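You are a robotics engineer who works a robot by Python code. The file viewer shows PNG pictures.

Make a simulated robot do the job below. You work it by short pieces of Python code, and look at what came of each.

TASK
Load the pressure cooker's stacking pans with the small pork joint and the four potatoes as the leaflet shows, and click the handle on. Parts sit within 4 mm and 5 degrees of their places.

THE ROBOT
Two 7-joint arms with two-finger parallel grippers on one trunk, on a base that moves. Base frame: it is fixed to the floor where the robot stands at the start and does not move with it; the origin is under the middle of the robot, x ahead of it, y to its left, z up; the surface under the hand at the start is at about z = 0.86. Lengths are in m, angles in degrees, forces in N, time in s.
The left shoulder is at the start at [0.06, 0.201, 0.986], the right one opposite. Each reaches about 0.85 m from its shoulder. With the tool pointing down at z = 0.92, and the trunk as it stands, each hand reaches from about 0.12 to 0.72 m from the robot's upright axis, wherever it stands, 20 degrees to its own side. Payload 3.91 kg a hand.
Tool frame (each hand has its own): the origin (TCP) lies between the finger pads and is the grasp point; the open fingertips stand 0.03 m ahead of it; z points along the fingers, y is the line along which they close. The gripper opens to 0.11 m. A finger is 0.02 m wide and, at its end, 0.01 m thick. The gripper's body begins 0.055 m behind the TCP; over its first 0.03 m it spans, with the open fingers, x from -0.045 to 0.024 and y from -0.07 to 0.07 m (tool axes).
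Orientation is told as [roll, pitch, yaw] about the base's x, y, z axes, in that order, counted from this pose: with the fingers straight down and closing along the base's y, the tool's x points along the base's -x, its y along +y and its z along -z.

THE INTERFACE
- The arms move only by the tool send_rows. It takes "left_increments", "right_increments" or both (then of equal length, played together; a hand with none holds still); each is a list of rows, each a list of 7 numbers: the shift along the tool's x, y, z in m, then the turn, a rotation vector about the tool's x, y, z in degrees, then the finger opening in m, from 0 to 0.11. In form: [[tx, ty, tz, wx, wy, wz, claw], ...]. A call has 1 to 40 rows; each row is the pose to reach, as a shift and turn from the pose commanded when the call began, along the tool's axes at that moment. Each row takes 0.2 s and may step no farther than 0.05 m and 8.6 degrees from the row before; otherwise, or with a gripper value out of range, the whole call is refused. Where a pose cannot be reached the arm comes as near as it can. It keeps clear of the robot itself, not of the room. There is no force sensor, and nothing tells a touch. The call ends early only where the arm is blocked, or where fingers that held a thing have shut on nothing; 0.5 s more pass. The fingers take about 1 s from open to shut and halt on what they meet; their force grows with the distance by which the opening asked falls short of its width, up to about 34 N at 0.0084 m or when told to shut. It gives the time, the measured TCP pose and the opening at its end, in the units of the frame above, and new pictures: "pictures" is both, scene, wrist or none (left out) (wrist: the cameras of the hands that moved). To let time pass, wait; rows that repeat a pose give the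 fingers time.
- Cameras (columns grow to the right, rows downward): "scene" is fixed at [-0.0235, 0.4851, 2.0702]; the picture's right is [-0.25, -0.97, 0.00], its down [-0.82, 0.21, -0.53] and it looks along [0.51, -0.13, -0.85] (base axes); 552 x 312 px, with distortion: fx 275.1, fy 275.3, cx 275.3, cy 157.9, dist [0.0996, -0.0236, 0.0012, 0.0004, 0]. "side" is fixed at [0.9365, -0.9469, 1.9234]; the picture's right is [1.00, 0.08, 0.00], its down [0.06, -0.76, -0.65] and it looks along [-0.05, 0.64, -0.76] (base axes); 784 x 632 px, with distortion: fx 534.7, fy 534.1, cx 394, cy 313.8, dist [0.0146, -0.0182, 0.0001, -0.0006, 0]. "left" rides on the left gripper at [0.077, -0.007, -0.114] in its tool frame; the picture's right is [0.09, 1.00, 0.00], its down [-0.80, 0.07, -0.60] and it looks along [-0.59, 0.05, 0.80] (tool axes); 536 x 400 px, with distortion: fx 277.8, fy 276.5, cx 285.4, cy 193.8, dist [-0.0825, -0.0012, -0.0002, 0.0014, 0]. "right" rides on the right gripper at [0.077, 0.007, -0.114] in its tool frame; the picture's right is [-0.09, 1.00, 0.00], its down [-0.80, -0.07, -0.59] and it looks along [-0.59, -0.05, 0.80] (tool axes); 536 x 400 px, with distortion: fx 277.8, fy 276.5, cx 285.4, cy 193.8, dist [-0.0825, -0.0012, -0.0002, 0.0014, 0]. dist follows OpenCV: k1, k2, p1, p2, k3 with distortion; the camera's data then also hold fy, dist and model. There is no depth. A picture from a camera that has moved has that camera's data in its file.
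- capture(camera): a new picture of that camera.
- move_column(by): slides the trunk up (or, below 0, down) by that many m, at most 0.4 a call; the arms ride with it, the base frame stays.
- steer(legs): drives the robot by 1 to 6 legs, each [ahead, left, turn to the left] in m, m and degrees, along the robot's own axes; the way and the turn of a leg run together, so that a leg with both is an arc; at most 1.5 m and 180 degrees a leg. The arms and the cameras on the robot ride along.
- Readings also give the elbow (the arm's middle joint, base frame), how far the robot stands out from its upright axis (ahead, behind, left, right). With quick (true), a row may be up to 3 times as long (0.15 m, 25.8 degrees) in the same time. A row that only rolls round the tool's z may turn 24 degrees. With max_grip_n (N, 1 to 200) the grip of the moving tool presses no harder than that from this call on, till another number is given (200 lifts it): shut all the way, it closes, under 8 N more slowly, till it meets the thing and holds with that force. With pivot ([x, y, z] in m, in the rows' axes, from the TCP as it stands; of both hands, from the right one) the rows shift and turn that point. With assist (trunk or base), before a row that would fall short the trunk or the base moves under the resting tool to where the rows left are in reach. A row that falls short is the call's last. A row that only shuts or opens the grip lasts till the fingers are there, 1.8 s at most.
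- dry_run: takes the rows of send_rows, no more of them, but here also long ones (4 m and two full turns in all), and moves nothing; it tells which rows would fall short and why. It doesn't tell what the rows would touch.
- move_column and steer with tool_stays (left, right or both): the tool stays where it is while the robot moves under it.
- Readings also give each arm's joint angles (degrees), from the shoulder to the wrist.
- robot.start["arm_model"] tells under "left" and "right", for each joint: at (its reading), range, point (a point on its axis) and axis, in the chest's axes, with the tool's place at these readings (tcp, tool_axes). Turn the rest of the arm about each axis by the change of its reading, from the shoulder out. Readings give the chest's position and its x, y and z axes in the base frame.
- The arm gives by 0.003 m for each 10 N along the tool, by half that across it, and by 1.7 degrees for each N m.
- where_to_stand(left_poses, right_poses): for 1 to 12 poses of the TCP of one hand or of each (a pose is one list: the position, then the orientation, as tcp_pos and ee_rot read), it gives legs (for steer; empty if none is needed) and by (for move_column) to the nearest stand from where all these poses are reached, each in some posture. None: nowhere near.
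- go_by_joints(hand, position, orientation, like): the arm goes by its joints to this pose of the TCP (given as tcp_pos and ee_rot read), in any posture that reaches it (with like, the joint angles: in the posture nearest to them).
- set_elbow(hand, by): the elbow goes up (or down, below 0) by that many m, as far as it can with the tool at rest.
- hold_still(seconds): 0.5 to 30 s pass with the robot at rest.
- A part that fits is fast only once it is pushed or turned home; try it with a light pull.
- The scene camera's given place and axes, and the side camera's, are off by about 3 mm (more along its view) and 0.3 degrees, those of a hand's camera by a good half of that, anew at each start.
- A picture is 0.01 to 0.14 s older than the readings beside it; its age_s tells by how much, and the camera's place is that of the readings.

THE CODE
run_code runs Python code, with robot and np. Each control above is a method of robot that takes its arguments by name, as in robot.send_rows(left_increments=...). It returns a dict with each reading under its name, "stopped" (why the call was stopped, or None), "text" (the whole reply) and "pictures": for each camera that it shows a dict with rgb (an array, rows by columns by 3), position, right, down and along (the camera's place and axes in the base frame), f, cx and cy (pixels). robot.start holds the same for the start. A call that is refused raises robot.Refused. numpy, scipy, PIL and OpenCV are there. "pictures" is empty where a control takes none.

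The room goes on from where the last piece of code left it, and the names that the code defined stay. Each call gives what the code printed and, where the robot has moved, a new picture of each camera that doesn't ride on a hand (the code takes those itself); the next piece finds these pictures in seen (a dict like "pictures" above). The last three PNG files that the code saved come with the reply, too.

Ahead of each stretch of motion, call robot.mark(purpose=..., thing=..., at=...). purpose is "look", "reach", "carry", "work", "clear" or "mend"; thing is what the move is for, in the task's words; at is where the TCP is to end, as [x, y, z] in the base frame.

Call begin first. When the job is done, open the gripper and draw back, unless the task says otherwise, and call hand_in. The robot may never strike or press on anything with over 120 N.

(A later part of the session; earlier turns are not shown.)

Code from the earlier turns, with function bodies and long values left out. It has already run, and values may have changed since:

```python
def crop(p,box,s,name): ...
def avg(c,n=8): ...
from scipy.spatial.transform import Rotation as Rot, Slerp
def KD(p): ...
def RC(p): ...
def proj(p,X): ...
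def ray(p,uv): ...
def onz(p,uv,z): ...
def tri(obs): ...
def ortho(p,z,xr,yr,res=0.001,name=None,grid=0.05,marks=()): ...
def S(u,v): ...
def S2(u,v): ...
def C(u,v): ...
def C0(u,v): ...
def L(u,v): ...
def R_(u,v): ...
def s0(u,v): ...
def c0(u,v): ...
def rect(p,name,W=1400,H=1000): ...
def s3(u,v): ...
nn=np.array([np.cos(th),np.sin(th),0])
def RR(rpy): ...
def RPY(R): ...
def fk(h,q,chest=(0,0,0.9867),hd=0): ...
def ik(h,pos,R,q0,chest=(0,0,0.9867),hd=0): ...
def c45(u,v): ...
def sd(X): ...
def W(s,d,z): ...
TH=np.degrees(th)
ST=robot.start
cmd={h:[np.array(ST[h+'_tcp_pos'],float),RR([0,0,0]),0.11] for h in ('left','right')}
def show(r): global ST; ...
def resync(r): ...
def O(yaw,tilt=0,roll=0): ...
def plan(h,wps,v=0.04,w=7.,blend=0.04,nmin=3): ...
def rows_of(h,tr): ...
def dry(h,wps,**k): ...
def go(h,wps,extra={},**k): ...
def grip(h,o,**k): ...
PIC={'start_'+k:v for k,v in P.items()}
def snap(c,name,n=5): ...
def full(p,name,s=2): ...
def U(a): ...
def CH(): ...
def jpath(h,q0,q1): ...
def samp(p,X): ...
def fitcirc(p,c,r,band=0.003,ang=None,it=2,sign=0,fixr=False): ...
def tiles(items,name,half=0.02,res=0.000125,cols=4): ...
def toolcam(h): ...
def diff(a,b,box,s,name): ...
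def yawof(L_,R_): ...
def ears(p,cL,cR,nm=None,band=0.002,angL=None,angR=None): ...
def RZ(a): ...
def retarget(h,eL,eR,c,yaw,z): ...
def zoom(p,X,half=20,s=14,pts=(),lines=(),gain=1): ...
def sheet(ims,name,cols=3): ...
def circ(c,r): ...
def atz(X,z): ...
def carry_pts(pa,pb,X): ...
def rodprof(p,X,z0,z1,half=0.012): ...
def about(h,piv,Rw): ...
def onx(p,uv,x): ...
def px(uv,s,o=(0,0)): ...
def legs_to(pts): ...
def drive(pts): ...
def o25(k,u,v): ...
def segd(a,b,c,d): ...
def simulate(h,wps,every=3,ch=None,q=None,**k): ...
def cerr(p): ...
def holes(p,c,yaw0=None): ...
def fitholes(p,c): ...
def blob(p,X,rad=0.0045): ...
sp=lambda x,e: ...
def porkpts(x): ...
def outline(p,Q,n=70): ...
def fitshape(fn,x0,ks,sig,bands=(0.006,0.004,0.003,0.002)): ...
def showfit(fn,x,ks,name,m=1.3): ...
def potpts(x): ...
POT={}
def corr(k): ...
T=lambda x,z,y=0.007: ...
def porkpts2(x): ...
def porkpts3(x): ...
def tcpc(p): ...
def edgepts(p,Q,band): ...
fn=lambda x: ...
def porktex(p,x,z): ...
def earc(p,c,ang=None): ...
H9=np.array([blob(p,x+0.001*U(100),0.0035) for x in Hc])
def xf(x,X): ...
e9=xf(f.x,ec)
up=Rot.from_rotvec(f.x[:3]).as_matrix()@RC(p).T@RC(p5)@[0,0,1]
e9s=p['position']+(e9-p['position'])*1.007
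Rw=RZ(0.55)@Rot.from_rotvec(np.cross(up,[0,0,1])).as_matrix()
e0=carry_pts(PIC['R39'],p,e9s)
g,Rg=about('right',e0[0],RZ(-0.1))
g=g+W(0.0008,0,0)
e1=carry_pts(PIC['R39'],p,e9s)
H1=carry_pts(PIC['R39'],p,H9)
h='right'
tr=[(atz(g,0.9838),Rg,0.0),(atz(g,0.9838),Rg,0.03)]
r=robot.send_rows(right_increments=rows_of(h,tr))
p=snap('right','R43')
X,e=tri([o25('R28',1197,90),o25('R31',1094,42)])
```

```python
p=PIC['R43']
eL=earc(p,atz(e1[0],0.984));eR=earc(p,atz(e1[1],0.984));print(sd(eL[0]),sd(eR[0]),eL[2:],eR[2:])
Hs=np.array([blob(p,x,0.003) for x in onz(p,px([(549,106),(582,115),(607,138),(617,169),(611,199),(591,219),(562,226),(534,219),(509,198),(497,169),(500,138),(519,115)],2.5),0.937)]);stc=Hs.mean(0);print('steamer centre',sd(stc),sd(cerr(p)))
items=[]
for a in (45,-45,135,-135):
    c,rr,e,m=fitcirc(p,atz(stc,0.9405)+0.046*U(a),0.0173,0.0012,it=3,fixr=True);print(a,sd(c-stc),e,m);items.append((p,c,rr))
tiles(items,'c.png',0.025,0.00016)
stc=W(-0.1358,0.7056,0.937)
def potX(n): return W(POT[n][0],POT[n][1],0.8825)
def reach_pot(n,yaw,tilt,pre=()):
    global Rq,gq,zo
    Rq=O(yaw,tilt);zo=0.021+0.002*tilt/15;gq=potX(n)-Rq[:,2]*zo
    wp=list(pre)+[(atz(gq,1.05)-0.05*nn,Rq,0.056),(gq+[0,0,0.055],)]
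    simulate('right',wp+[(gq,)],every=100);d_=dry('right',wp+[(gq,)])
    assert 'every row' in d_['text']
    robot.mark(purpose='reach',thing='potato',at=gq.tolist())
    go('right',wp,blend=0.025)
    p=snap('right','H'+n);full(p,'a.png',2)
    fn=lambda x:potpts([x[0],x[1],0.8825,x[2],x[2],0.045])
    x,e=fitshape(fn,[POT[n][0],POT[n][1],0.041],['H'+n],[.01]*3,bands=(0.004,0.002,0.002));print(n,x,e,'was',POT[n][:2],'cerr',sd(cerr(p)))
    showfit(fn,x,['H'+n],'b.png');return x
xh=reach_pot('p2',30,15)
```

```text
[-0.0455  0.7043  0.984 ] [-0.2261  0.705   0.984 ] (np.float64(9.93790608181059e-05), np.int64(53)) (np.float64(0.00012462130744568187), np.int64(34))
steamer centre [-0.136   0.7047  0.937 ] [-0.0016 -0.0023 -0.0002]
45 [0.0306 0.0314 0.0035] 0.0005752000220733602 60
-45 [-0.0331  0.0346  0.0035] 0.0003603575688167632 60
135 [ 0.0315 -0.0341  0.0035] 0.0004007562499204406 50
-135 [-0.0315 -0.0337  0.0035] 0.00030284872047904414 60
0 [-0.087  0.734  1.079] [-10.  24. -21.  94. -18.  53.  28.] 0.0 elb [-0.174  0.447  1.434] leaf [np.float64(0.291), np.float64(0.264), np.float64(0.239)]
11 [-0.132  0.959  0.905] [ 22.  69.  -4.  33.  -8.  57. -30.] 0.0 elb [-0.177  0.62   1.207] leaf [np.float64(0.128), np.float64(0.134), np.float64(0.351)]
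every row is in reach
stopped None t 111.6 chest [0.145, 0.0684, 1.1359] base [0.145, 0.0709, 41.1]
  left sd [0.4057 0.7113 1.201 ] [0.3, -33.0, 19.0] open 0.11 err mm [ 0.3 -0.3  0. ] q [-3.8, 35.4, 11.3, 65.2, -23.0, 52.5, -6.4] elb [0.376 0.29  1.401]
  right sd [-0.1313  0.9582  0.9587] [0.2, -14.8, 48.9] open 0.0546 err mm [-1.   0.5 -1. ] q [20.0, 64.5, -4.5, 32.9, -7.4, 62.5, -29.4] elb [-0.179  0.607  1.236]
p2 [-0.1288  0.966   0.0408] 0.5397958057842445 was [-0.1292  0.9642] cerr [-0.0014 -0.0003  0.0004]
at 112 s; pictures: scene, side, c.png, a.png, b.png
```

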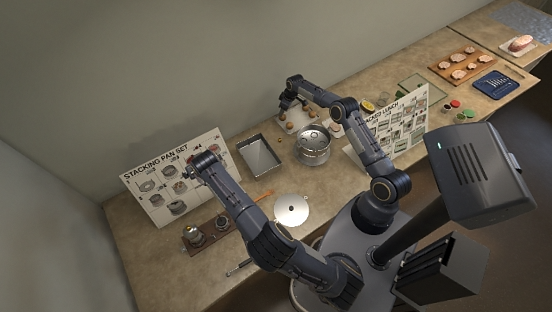

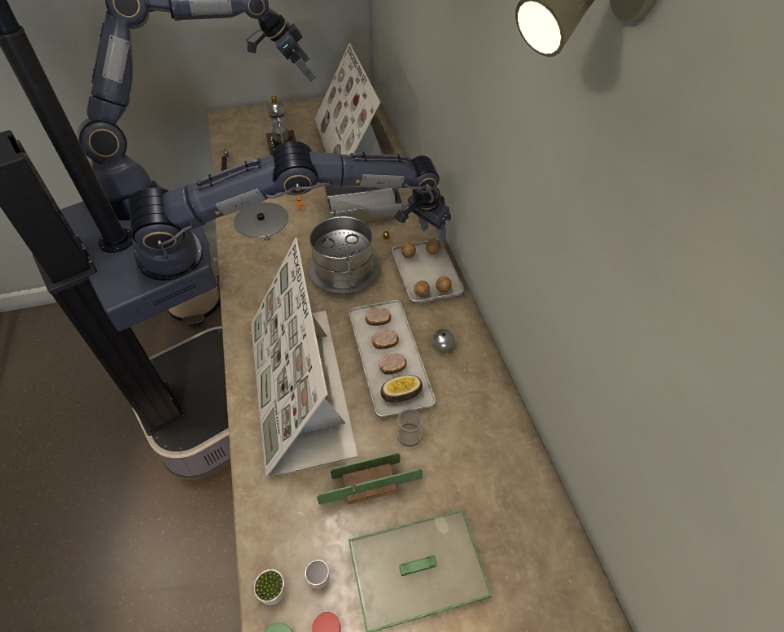

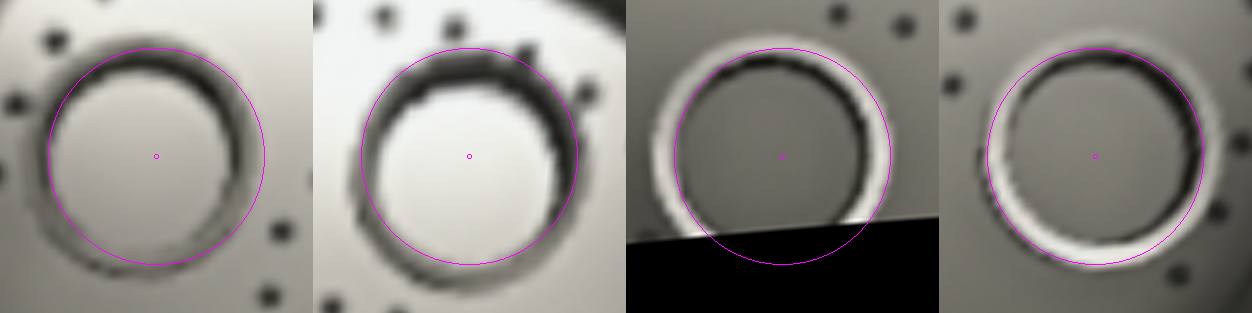

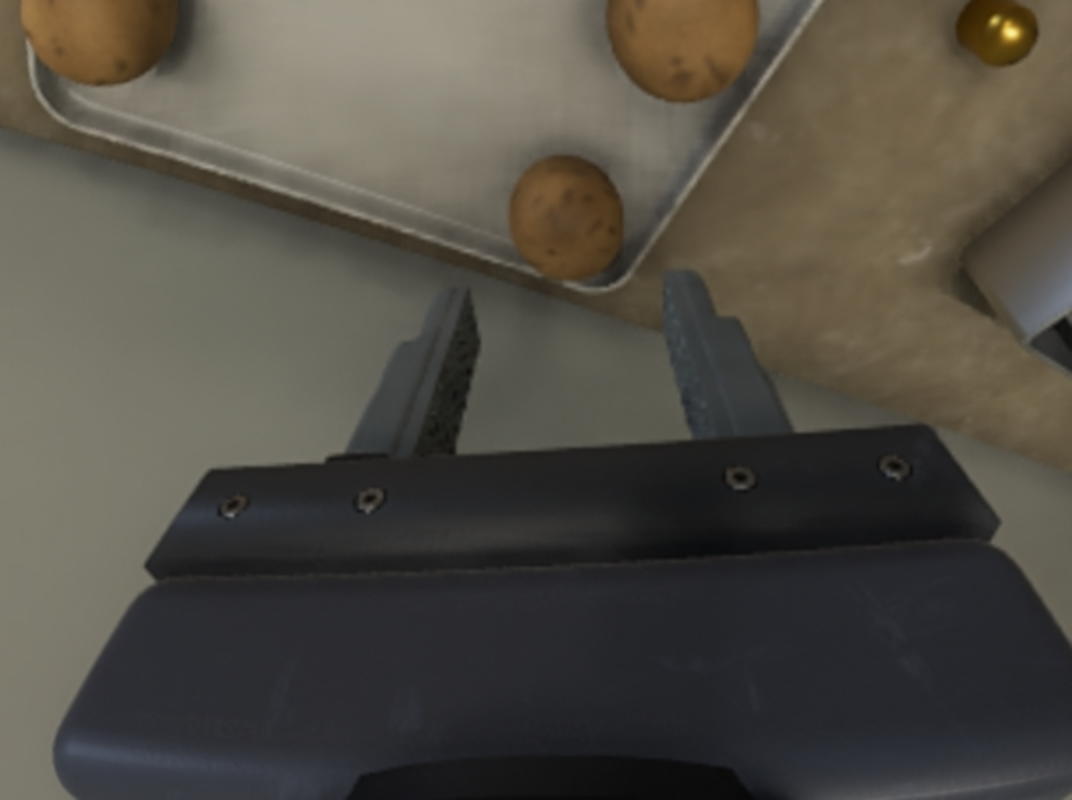

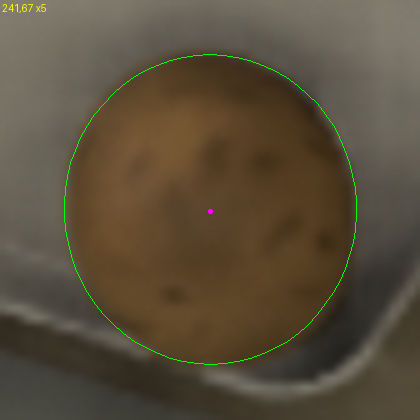

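```python
p=PIC['R43'];sc43=Hs.mean(0)
for a in (45,-45,135,-135):
    c,rr,e,m=fitcirc(p,atz(sc43,0.9405)+0.046*U(a),0.0192,0.001,it=3,fixr=True,sign=-1 if abs(a)>90 else 0);print(a,sd(c-sc43),e,m)
def fitpot(k,X,dia=0.0415,free=False):
    s,d,z=sd(X);fn=lambda x:potpts([x[0],x[1],z,x[2],x[2],0.045])
    x,e=fitshape(fn,[s,d,dia],[k],[.01,.01,.01 if free else .0003],bands=(0.003,0.002,0.0015));return W(x[0],x[1],z),x[2],e,fn,x
def pick_pot(n,x,seat):
    global gq,pin,gpl
    X=W((2*x[0]+POT[n][0])/3,(2*x[1]+POT[n][1])/3,0.8825)
    gq=X-Rq[:,2]*zo-cerr(PIC['H'+n])*[1,1,0]
    go('right',[(gq+[0,0,0.04],),(gq,)],v=0.02,blend=0.01)
    grip('right',0.0,max_grip_n=12)
    p=snap('right','G'+n);pin,dia,e,_,_=fitpot('G'+n,X);print('in hand',sd(pin),dia,e,Rq.T@(pin-tcpc(p)))
    assert 0.033<ST['right_opening']<0.047
    tgt=atz(stc+0.046*U(seat),0.8825+0.937-0.8615)
    gpl=tgt+(cmd['right'][0]-pin)
    robot.mark(purpose='carry',thing='potato',at=gpl.tolist())
    go('right',[(gq+[0,0,0.04],),(atz(gq,1.06)-0.3*(gq-gpl)*[1,1,0],),(atz(gpl,1.07),),(gpl+[0,0,0.022],)],blend=0.025)
    return check_pot(n,seat,'A')
def steamer_centre(p,c0):
    a=np.radians(np.arange(36)*10.+TH);best=[]
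    # outer ring of holes, matched as a template
    def score(x):
        X=atz(c0,0.937)+[x[0],x[1],0]+x[3]*np.c_[np.cos(a+x[2]),np.sin(a+x[2]),0*a];return X
    X=score([0,0,HPH,HRAD]);uv=proj(p,X);ok=(uv[:,1]>5)&(uv[:,1]<205)&(uv[:,0]>5)&(uv[:,0]<530)
    D=np.array([blob(p,x,0.004)-x for x in X[ok]]);con=np.array([samp(p,circ(x,0.003))[:,0].min()/samp(p,x[None])[0,0] for x in X[ok]+D]);D=D[con>1.25]
    return atz(c0,0.937)+np.median(D,0),len(D),np.median(np.abs(D-np.median(D,0)))
Ho=np.array([blob(p,x,0.003) for x in onz(p,px([(712,31),(733,65),(746,101),(754,137),(754,173),(749,206),(659,319),(632,328),(604,335),(575,337),(412,259),(391,232),(374,203),(363,171),(356,135)],2.5),0.937)])-sc43
HRAD=np.linalg.norm(Ho,axis=1).mean();an=np.degrees(np.arctan2(Ho[:,1],Ho[:,0]))-TH;print(HRAD,an.round(1));HPH=np.angle(np.exp(1j*np.radians(an)*36).mean())/36
def check_pot(n,seat,tag):
    p=snap('right',tag+n);full(p,'a.png',2)
    X=carry_pts(PIC['G'+n],p,pin);X2,dia,e,fn,x=fitpot(tag+n,X);c,m,s_=steamer_centre(p,stc)
    dl=(c+0.046*U(seat)-X2)*[1,1,0];print('potato',sd(X),sd(X2),'steamer',sd(c),m,s_,'correction',sd(dl),'cerr',sd(cerr(p)))
    zoom(p,X2,70,5,[X2,c+0.046*U(seat)],[onz(p,outline(p,fn(x))[0],0.5),circ(atz(c+0.046*U(seat),0.9405),0.019)],1.3).save('b.png');return dl
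dl=pick_pot('p2',xh,45)
```

```text
45 [0.0334 0.0319 0.0035] 0.00024604008966397015 59
-45 [-0.0321  0.0323  0.0035] 0.0003000013995614736 60
135 [ 0.033  -0.0334  0.0035] 0.00015206622941979497 47
-135 [-0.0332 -0.0327  0.0035] 0.000295870257161962 49
0.06858561792761624 [ 115.1  105.2   95.1   85.1   75.3   65.1   15.2    5.2   -4.7  -14.9  -74.8  -84.8  -94.7 -104.7 -114.7]
stopped None t 113.0 chest [0.1451, 0.0684, 1.1359] base [0.145, 0.071, 41.1]
  left sd [0.4057 0.7115 1.2009] [0.3, -33.0, 19.0] open 0.11 err mm [ 0.4 -0.2 -0.1] q [-3.8, 35.4, 11.3, 65.2, -23.0, 52.5, -6.4] elb [0.376 0.29  1.401]
  right sd [-0.1317  0.9598  0.9036] [0.2, -14.8, 48.9] open 0.0546 err mm [-0.3 -1.3 -1.1] q [21.6, 70.1, -4.3, 31.3, -7.3, 58.3, -30.1] elb [-0.172  0.62   1.201]
stopped None t 115.0 chest [0.145, 0.0684, 1.1359] base [0.145, 0.071, 41.1]
  left sd [0.4057 0.7115 1.2009] [0.3, -33.0, 19.0] open 0.11 err mm [ 0.4 -0.2 -0.1] q [-3.8, 35.4, 11.3, 65.2, -23.0, 52.5, -6.4] elb [0.375 0.289 1.401]
  right sd [-0.1318  0.9596  0.9038] [0.1, -15.0, 48.9] open 0.0385 err mm [-0.5 -1.5 -0.9] q [21.7, 69.8, -4.2, 32.1, -7.2, 57.5, -30.2] elb [-0.174  0.618  1.207]
in hand [-0.1291  0.9665  0.8825] 0.040191301258459815 0.5799286161652617 [-0.0006  0.0001  0.0215]
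stopped None t 118.5 chest [0.1454, 0.0698, 1.1352] base [0.145, 0.071, 41.1]
  left sd [0.406  0.7113 1.2008] [0.3, -33.0, 19.0] open 0.11 err mm [ 0.2  0.  -0.2] q [-3.8, 35.5, 11.3, 65.0, -23.0, 52.6, -6.5] elb [0.379 0.286 1.4  ]
  right sd [-0.1036  0.7313  1.0027] [0.1, -15.1, 48.9] open 0.0385 err mm [-1.2  0.8  0.5] q [8.0, 25.6, -9.7, 104.0, -15.3, 32.0, -14.8] elb [-0.209  0.467  1.414]
potato [-0.1019  0.7364  0.9814] [-0.1021  0.7363  0.9814] steamer [-0.1354  0.7047  0.937 ] 17 0.0001390215558988439 correction [-0.0008  0.0009 -0.    ] cerr [-0.0002 -0.0012 -0.0002]
at 119 s; pictures: scene, side, a.png, b.png
```

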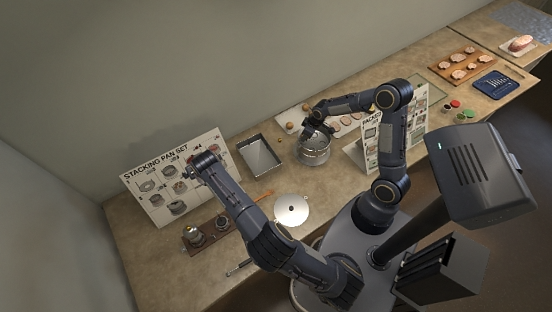

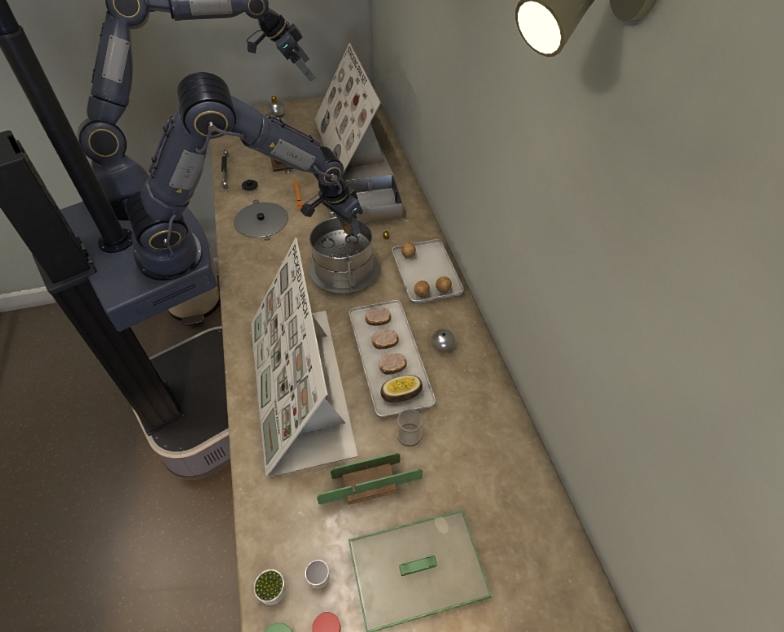

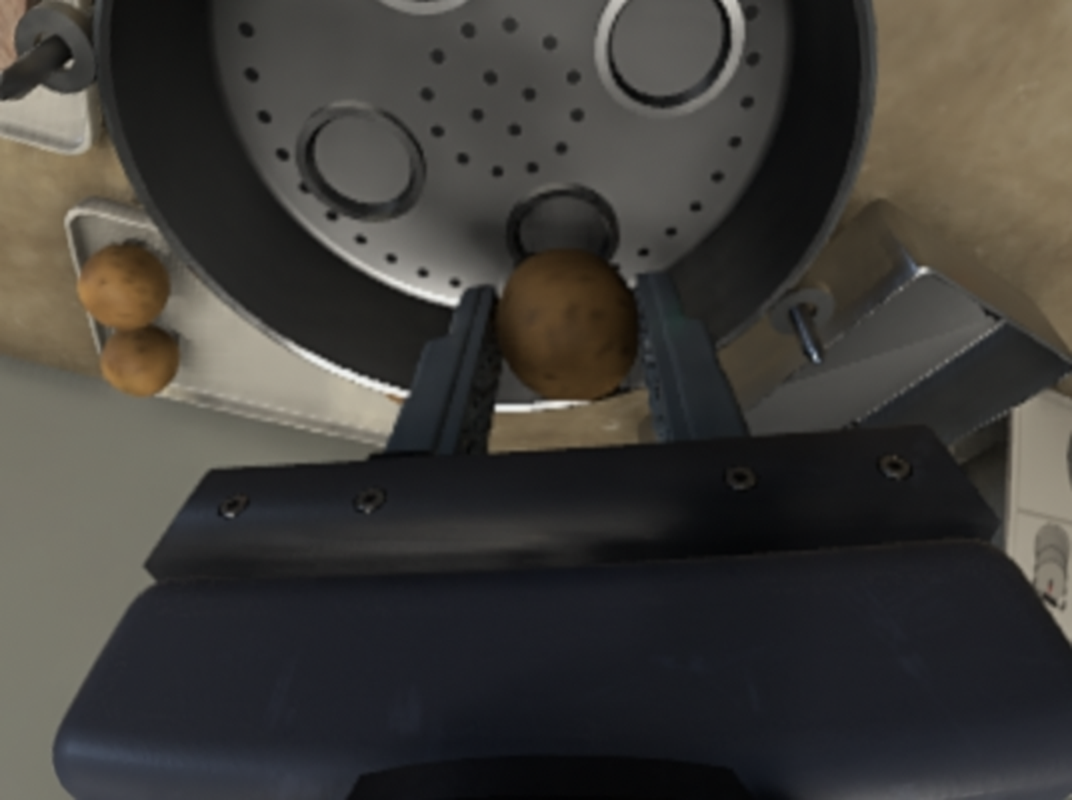

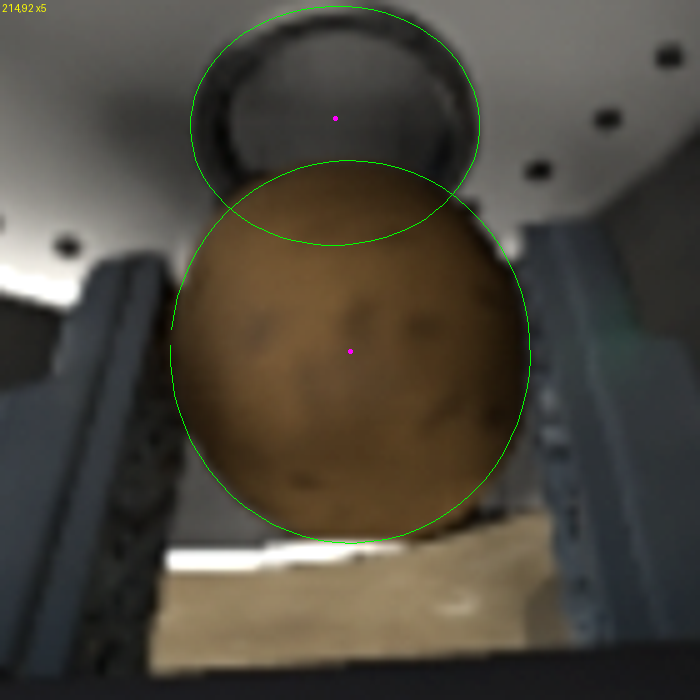

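```python
def place_pot(n,seat,dl):
    p=PIC['A'+n];X=carry_pts(PIC['G'+n],p,pin)
    g=cmd['right'][0]+dl+[0,0,0.9578-X[2]];assert np.linalg.norm(dl)<0.004
    go('right',[(g,)],v=0.012)
    snap('right','B'+n)
    robot.mark(purpose='clear',thing='potato',at=atz(g,1.055).tolist())
    grip('right',0.052)
    p=snap('right','D'+n);X2,dia,e,fn,x=fitpot('D'+n,atz(stc+0.046*U(seat),0.958));c,m,s_=steamer_centre(p,stc)
    print('placed off mm',(sd(X2-c-0.046*U(seat))*1000).round(1)[:2],'steamer',sd(c),m)
    sheet([zoom(PIC[k+n],X2,70,4,[X2]) for k in 'BD'],'c.png')
    go('right',[(atz(g,1.05),)],v=0.04)
place_pot('p2',45,dl)
xh=reach_pot('p4',-30,15)
```

```text
stopped None t 119.6 chest [0.1455, 0.0698, 1.1352] base [0.145, 0.071, 41.1]
  left sd [0.4059 0.7114 1.2008] [0.3, -33.0, 19.0] open 0.11 err mm [ 0.3 -0.1 -0.2] q [-3.8, 35.5, 11.3, 65.1, -23.0, 52.5, -6.5] elb [0.379 0.286 1.4  ]
  right sd [-0.1065  0.733   0.9789] [0.1, -15.0, 48.9] open 0.0385 err mm [ 0.2 -1.   0.3] q [9.3, 28.6, -9.8, 104.4, -15.3, 28.3, -15.3] elb [-0.205  0.482  1.406]
stopped None t 120.4 chest [0.1454, 0.0698, 1.1352] base [0.145, 0.071, 41.1]
  left sd [0.406  0.7113 1.2008] [0.3, -33.0, 19.0] open 0.11 err mm [ 0.2  0.  -0.2] q [-3.8, 35.5, 11.3, 65.1, -23.0, 52.5, -6.5] elb [0.379 0.286 1.4  ]
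  right sd [-0.1068  0.7329  0.9791] [0.1, -15.0, 48.9] open 0.0524 err mm [ 0.2 -1.3  0.5] q [9.3, 28.6, -9.8, 104.4, -15.3, 28.4, -15.4] elb [-0.205  0.482  1.406]
placed off mm [-1.4 -1.9] steamer [-0.1357  0.705   0.937 ] 15
stopped None t 121.8 chest [0.1454, 0.0697, 1.1352] base [0.145, 0.071, 41.1]
  left sd [0.406  0.7114 1.2007] [0.3, -33.0, 19.0] open 0.11 err mm [ 0.3  0.  -0.3] q [-3.8, 35.6, 11.3, 65.0, -23.0, 52.6, -6.5] elb [0.379 0.286 1.4  ]
  right sd [-0.1058  0.7327  1.0498] [0.1, -15.0, 48.9] open 0.0524 err mm [-0.3 -0.5 -0.2] q [6.3, 20.6, -9.1, 101.2, -15.0, 40.3, -14.8] elb [-0.216  0.443  1.43 ]
0 [-0.111  0.738  1.05 ] [  6.  21. -10. 100. -15.  40. -13.] 0.0 elb [-0.214  0.448  1.427] leaf [np.float64(0.282), np.float64(0.21), np.float64(0.203)]
14 [-0.277  0.943  0.905] [ 24.  66. -22.  37.  -3.  54.  22.] 0.0 elb [-0.197  0.614  1.222] leaf [np.float64(0.122), np.float64(0.126), np.float64(0.315)]
every row is in reach
stopped None t 125.0 chest [0.1448, 0.0692, 1.1363] base [0.145, 0.071, 41.1]
  left sd [0.4054 0.7115 1.2009] [0.3, -33.0, 19.0] open 0.11 err mm [ 0.5 -0.5 -0.1] q [-3.8, 35.4, 11.3, 65.2, -23.0, 52.5, -6.4] elb [0.375 0.286 1.4  ]
  right sd [-0.2756  0.9433  0.9587] [-0.1, -15.1, -10.8] open 0.0556 err mm [-0.4  1.  -1. ] q [22.5, 60.8, -22.3, 37.6, -3.2, 58.4, 21.8] elb [-0.195  0.601  1.251]
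p4 [-0.2797  0.949   0.0411] 0.44151570768093507 was [-0.2797  0.9484] cerr [-0.0007 -0.001  -0.0013]
at 125 s; pictures: scene, side, c.png, a.png, b.png
```

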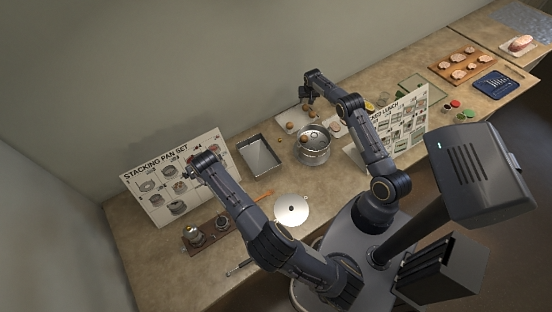

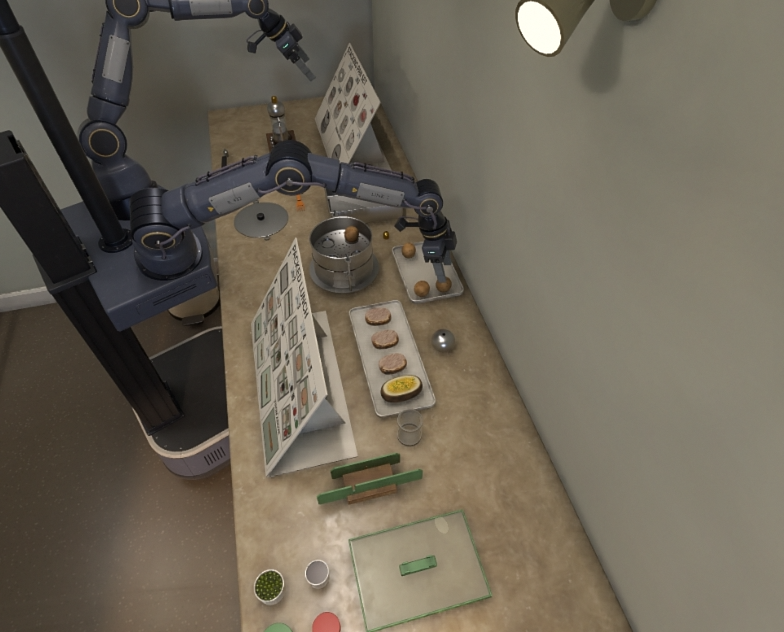

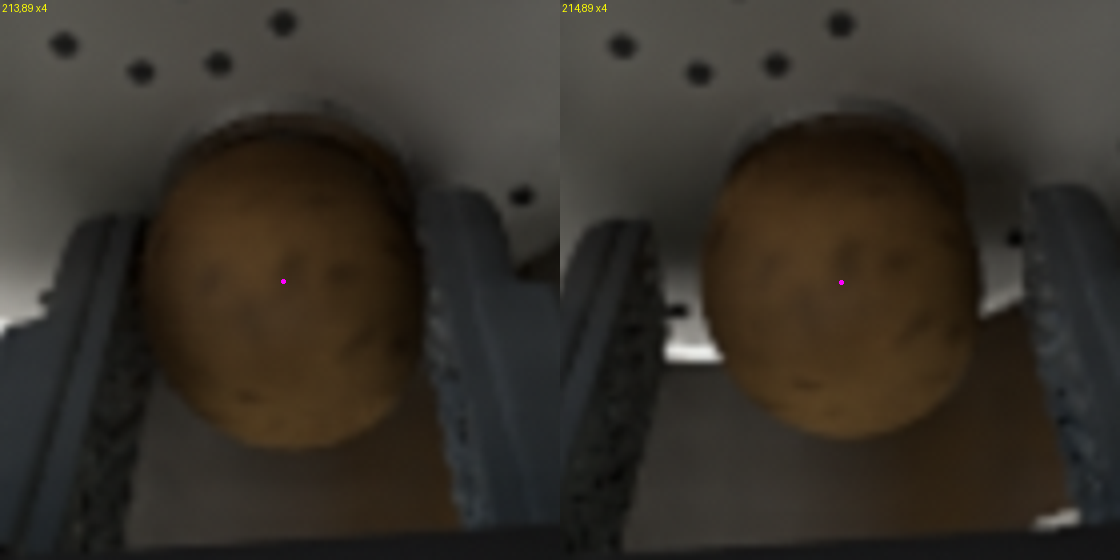

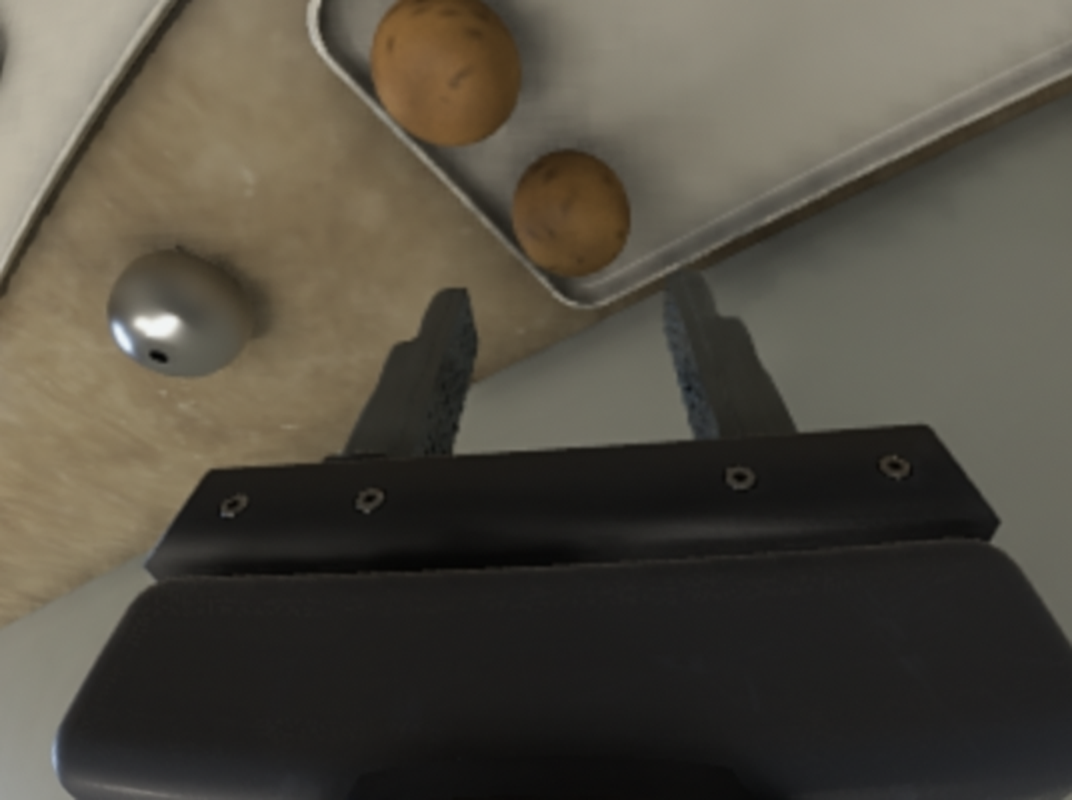

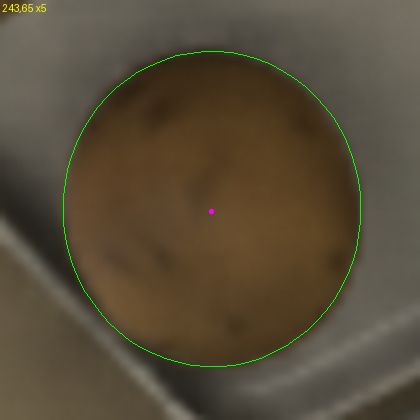

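```python
snap('side','S44');snap('scene','C44')
dl=pick_pot('p4',xh,-45)
x,e=fitshape(potpts,np.r_[sd(atz(stc+0.046*U(45),0.957)),.04,.04,.045],['Ap4','Dp2',corr('S44')],[.01]*3+[.001]*3,bands=(0.003,0.002));print(x,e,sd(stc+0.046*U(45)))
showfit(potpts,x,['Ap4','Dp2','S44c'],'c.png')
```

```text
stopped None t 126.3 chest [0.1447, 0.0693, 1.1363] base [0.145, 0.071, 41.1]
  left sd [0.4055 0.7114 1.201 ] [0.3, -33.0, 19.0] open 0.11 err mm [ 0.4 -0.4  0. ] q [-3.8, 35.4, 11.3, 65.2, -23.0, 52.5, -6.4] elb [0.375 0.286 1.4  ]
  right sd [-0.2768  0.9441  0.9057] [0.0, -15.2, -10.8] open 0.0554 err mm [-0.2 -1.   1. ] q [24.5, 66.0, -21.9, 36.5, -2.9, 53.8, 22.2] elb [-0.196  0.612  1.221]
stopped None t 128.2 chest [0.1447, 0.0692, 1.1362] base [0.145, 0.071, 41.1]
  left sd [0.4055 0.7115 1.2009] [0.3, -33.0, 19.0] open 0.11 err mm [ 0.5 -0.4 -0.1] q [-3.8, 35.4, 11.3, 65.2, -23.0, 52.5, -6.4] elb [0.375 0.289 1.401]
  right sd [-0.2766  0.9441  0.9057] [-0.4, -14.7, -10.7] open 0.0392 err mm [-0.3 -0.8  1. ] q [24.5, 66.4, -22.0, 35.7, -2.9, 54.8, 22.2] elb [-0.194  0.612  1.218]
in hand [-0.2797  0.9455  0.8825] 0.040697059469048745 0.6477833414906229 [ 0.003  -0.0011  0.0233]
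stopped None t 131.2 chest [0.1433, 0.0683, 1.1351] base [0.145, 0.071, 41.1]
  left sd [0.406  0.7113 1.2009] [0.3, -33.0, 19.0] open 0.11 err mm [ 0.2  0.  -0.1] q [-3.8, 35.5, 11.3, 65.1, -23.0, 52.5, -6.5] elb [0.375 0.289 1.401]
  right sd [-0.1653  0.7379  1.0021] [-0.4, -14.8, -10.6] open 0.0392 err mm [ 0.8 -0.5 -0.1] q [-8.9, 29.5, -33.6, 102.4, -19.6, 34.1, 46.5] elb [-0.156  0.466  1.425]
potato [-0.1682  0.7402  0.9804] [-0.1682  0.7405  0.9804] steamer [-0.1372  0.7053  0.937 ] 12 1.5986573090986944e-05 correction [-0.0015 -0.0027 -0.    ] cerr [-0.0011  0.0003  0.0012]
[-0.1044  0.7367  0.9582  0.0394  0.0404  0.0433] 0.5802840149990374 [-0.1033  0.7381  0.937 ]
at 131 s; pictures: scene, side, a.png, b.png, c.png
```

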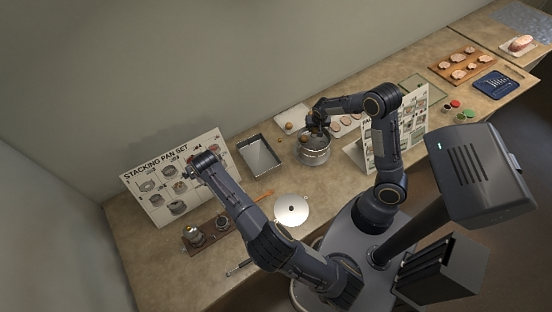

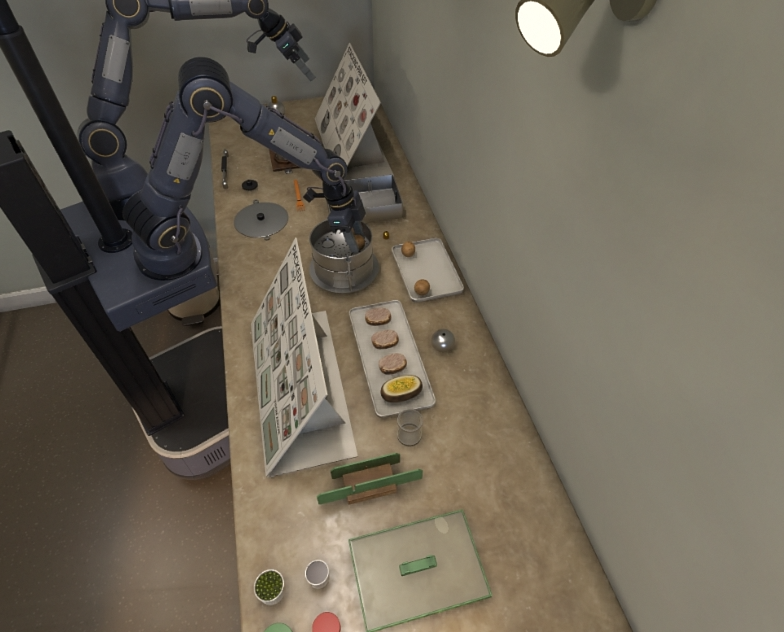

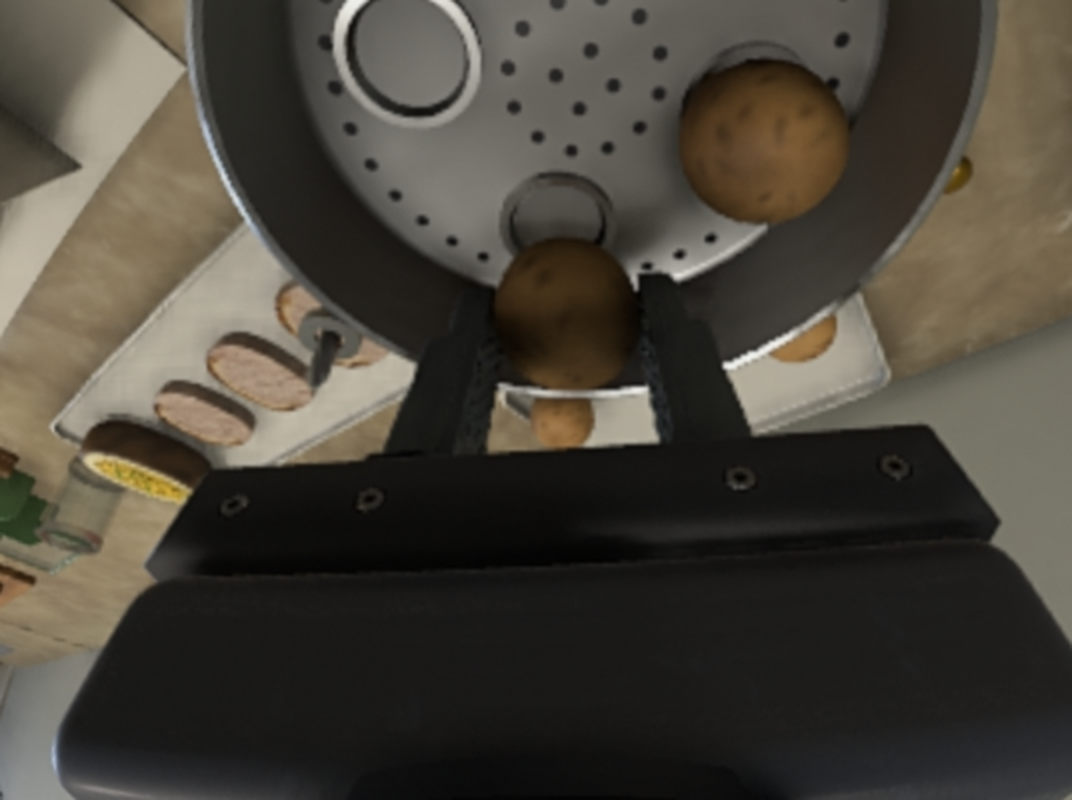

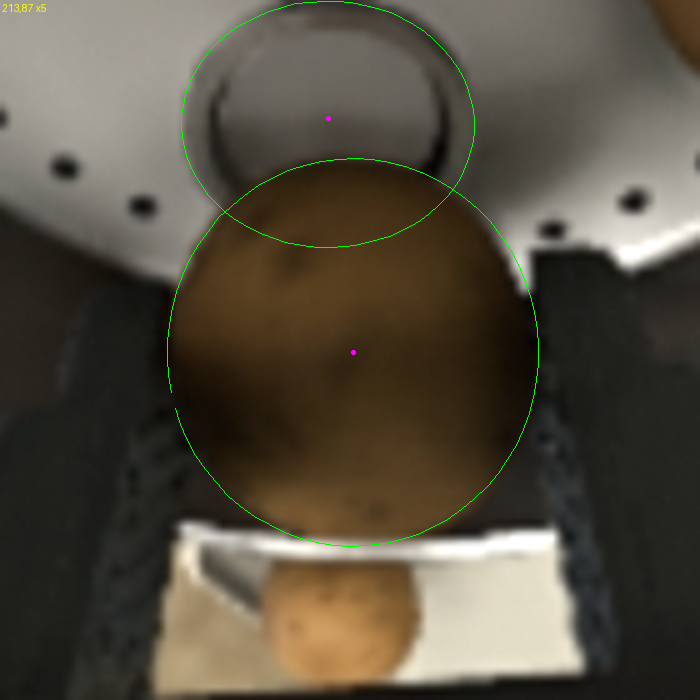

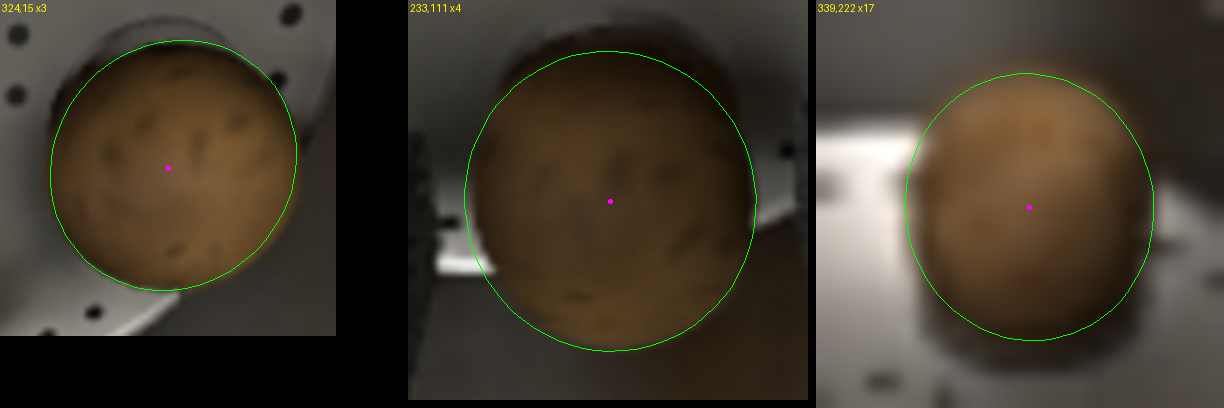

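```python
snap('side','S45')
diff(PIC['S43'],PIC['S45'],(380,225,480,315),8,'a.png')
sheet([zoom(PIC[k],W(-0.2797,0.947,0.8825),h_,s_,[W(-0.2797,0.949,0.8825)],gain=1.6) for k,h_,s_ in (('Hp4',60,5),('Gp4',75,4))],'b.png')
for k in ('S43','S44','S45'):
    for n in ('p1','p3'): print(k,n,sd(fitpot(corr(k),potX(n))[0]))
```

```text
S43 p1 [-0.128   0.8919  0.8825]
S43 p3 [-0.2778  0.8872  0.8825]
S44 p1 [-0.1278  0.8922  0.8825]
S44 p3 [-0.2776  0.8874  0.8825]
S45 p1 [-0.1224  0.8923  0.8825]
S45 p3 [-0.273   0.8892  0.8825]
at 131 s; pictures: a.png, b.png
```

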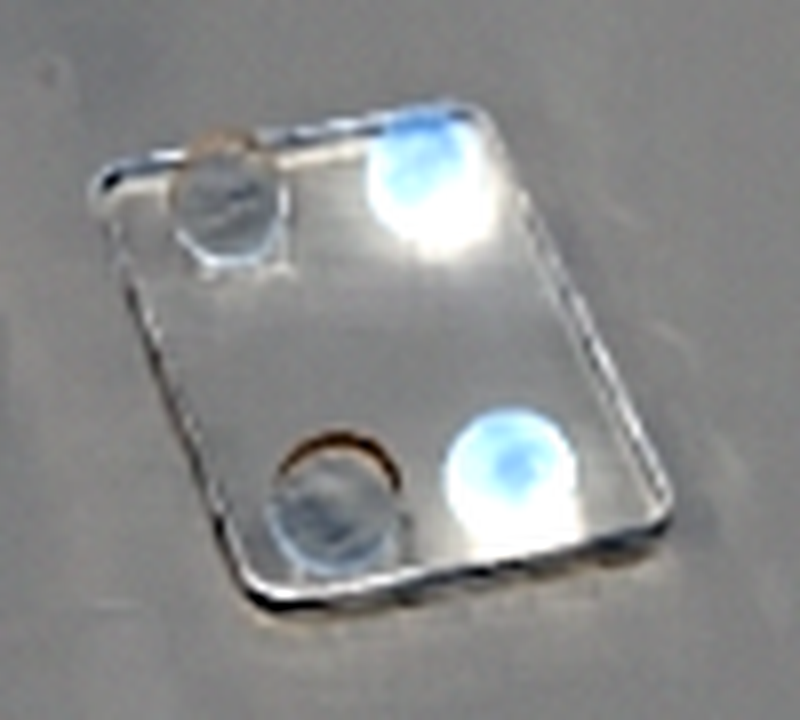

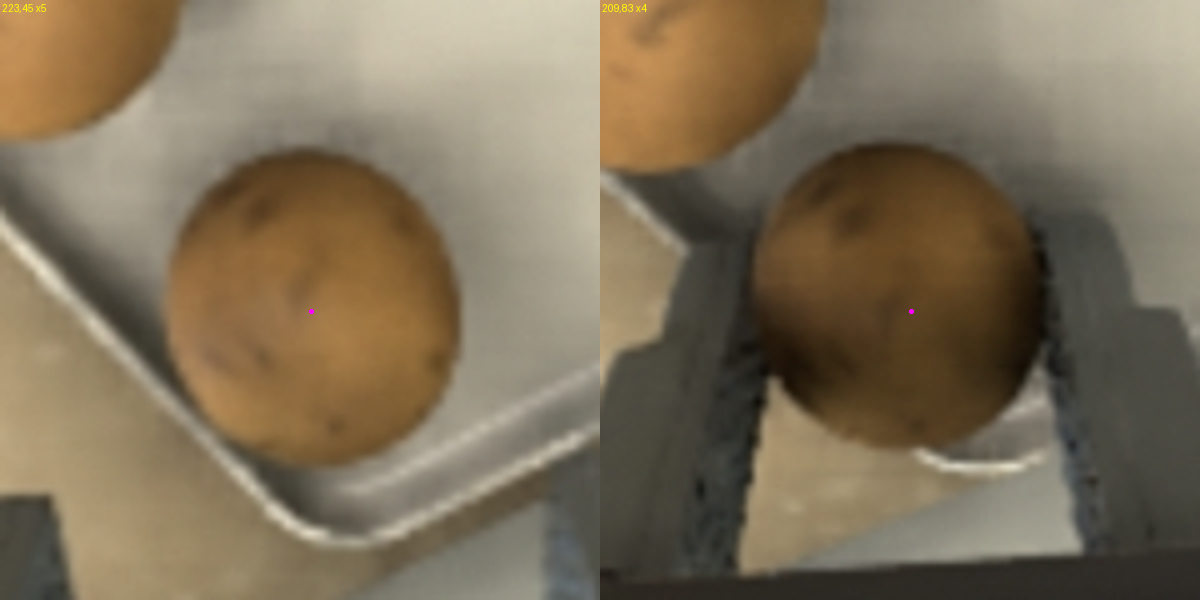

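```python
POT['p1'][:2]=[-0.1222,0.8933];POT['p3'][:2]=[-0.2745,0.891]
def place_pot(n,seat,dl):
    p=PIC['A'+n];X=carry_pts(PIC['G'+n],p,pin)
    g=cmd['right'][0]+dl+[0,0,0.9568-X[2]];assert np.linalg.norm(dl)<0.004
    go('right',[(g,)],v=0.012)
    snap('right','B'+n)
    robot.mark(purpose='clear',thing='potato',at=atz(g,1.05).tolist())
    grip('right',0.052)
    p=snap('right','D'+n);X2,dia,e,fn,x=fitpot('D'+n,atz(stc+0.046*U(seat),0.9575));c,m,s_=steamer_centre(p,stc)
    print('placed off mm',(sd(X2-c-0.046*U(seat))*1000).round(1)[:2],'steamer',sd(c),m)
    sheet([zoom(PIC[k+n],X2,70,4,[X2],gain=1.5) for k in 'BD'],'c.png')
    go('right',[(atz(g,1.05),)],v=0.04)
place_pot('p4',-45,0.8*dl)
xh=reach_pot('p1',-72,0)
```

```text
stopped None t 132.3 chest [0.1433, 0.0684, 1.1351] base [0.145, 0.071, 41.1]
  left sd [0.406  0.7113 1.2008] [0.3, -33.0, 19.0] open 0.11 err mm [ 0.2  0.  -0.2] q [-3.8, 35.5, 11.3, 65.1, -23.0, 52.5, -6.5] elb [0.378 0.292 1.394]
  right sd [-0.1669  0.7341  0.9796] [-0.3, -14.6, -10.7] open 0.0392 err mm [-0.5 -1.4  1. ] q [-7.4, 32.2, -33.3, 103.7, -19.2, 29.9, 46.7] elb [-0.151  0.481  1.415]
stopped None t 133.1 chest [0.1433, 0.0684, 1.1351] base [0.145, 0.071, 41.1]
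  left sd [0.4061 0.7114 1.2008] [0.3, -33.0, 19.0] open 0.11 err mm [ 0.2  0.1 -0.2] q [-3.8, 35.5, 11.3, 65.1, -23.0, 52.5, -6.5] elb [0.378 0.292 1.394]
  right sd [-0.1661  0.7346  0.9799] [0.1, -14.7, -10.9] open 0.0528 err mm [-0.3 -0.5  1.3] q [-6.9, 31.9, -33.0, 103.8, -18.9, 29.6, 46.3] elb [-0.151  0.481  1.413]
placed off mm [ 0.8 -1. ] steamer [-0.1362  0.7055  0.937 ] 11
stopped None t 134.3 chest [0.1432, 0.0683, 1.135] base [0.145, 0.071, 41.1]
  left sd [0.406  0.7115 1.2007] [0.3, -33.0, 19.0] open 0.11 err mm [ 0.3  0.1 -0.3] q [-3.8, 35.6, 11.3, 65.0, -23.0, 52.6, -6.5] elb [0.378 0.292 1.394]
  right sd [-0.1658  0.7353  1.0506] [0.0, -14.7, -10.9] open 0.0528 err mm [ 0.2 -0.   0.6] q [-12.2, 23.4, -34.3, 100.7, -20.5, 41.8, 45.9] elb [-0.173  0.44   1.438]
0 [-0.164  0.74   1.05 ] [-12.  25. -34.  99. -19.  43.  47.] 0.0 elb [-0.167  0.446  1.433] leaf [np.float64(0.293), np.float64(0.215), np.float64(0.186)]
12 [-0.122  0.893  0.903] [ 10.  68. -28.  42.   7.  66.  72.] 0.0 elb [-0.12   0.609  1.238] leaf [np.float64(0.183), np.float64(0.194), np.float64(0.347)]
every row is in reach
stopped None t 137.0 chest [0.1438, 0.0686, 1.1351] base [0.145, 0.071, 41.1]
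  left sd [0.4059 0.7113 1.2009] [0.3, -33.0, 19.0] open 0.11 err mm [ 0.2 -0.1 -0.1] q [-3.8, 35.4, 11.3, 65.3, -23.0, 52.5, -6.4] elb [0.375 0.288 1.402]
  right sd [-0.1242  0.8919  0.9566] [-0.1, 0.1, -52.7] open 0.0552 err mm [-0.6 -2.4 -1.9] q [7.6, 62.0, -29.2, 44.1, 7.3, 69.9, 71.1] elb [-0.122  0.595  1.273]
p1 [-0.1225  0.8938  0.0411] 0.5859978664245347 was [-0.1222  0.8933] cerr [-0.0008 -0.002   0.0003]
at 137 s; pictures: scene, side, c.png, a.png, b.png
```

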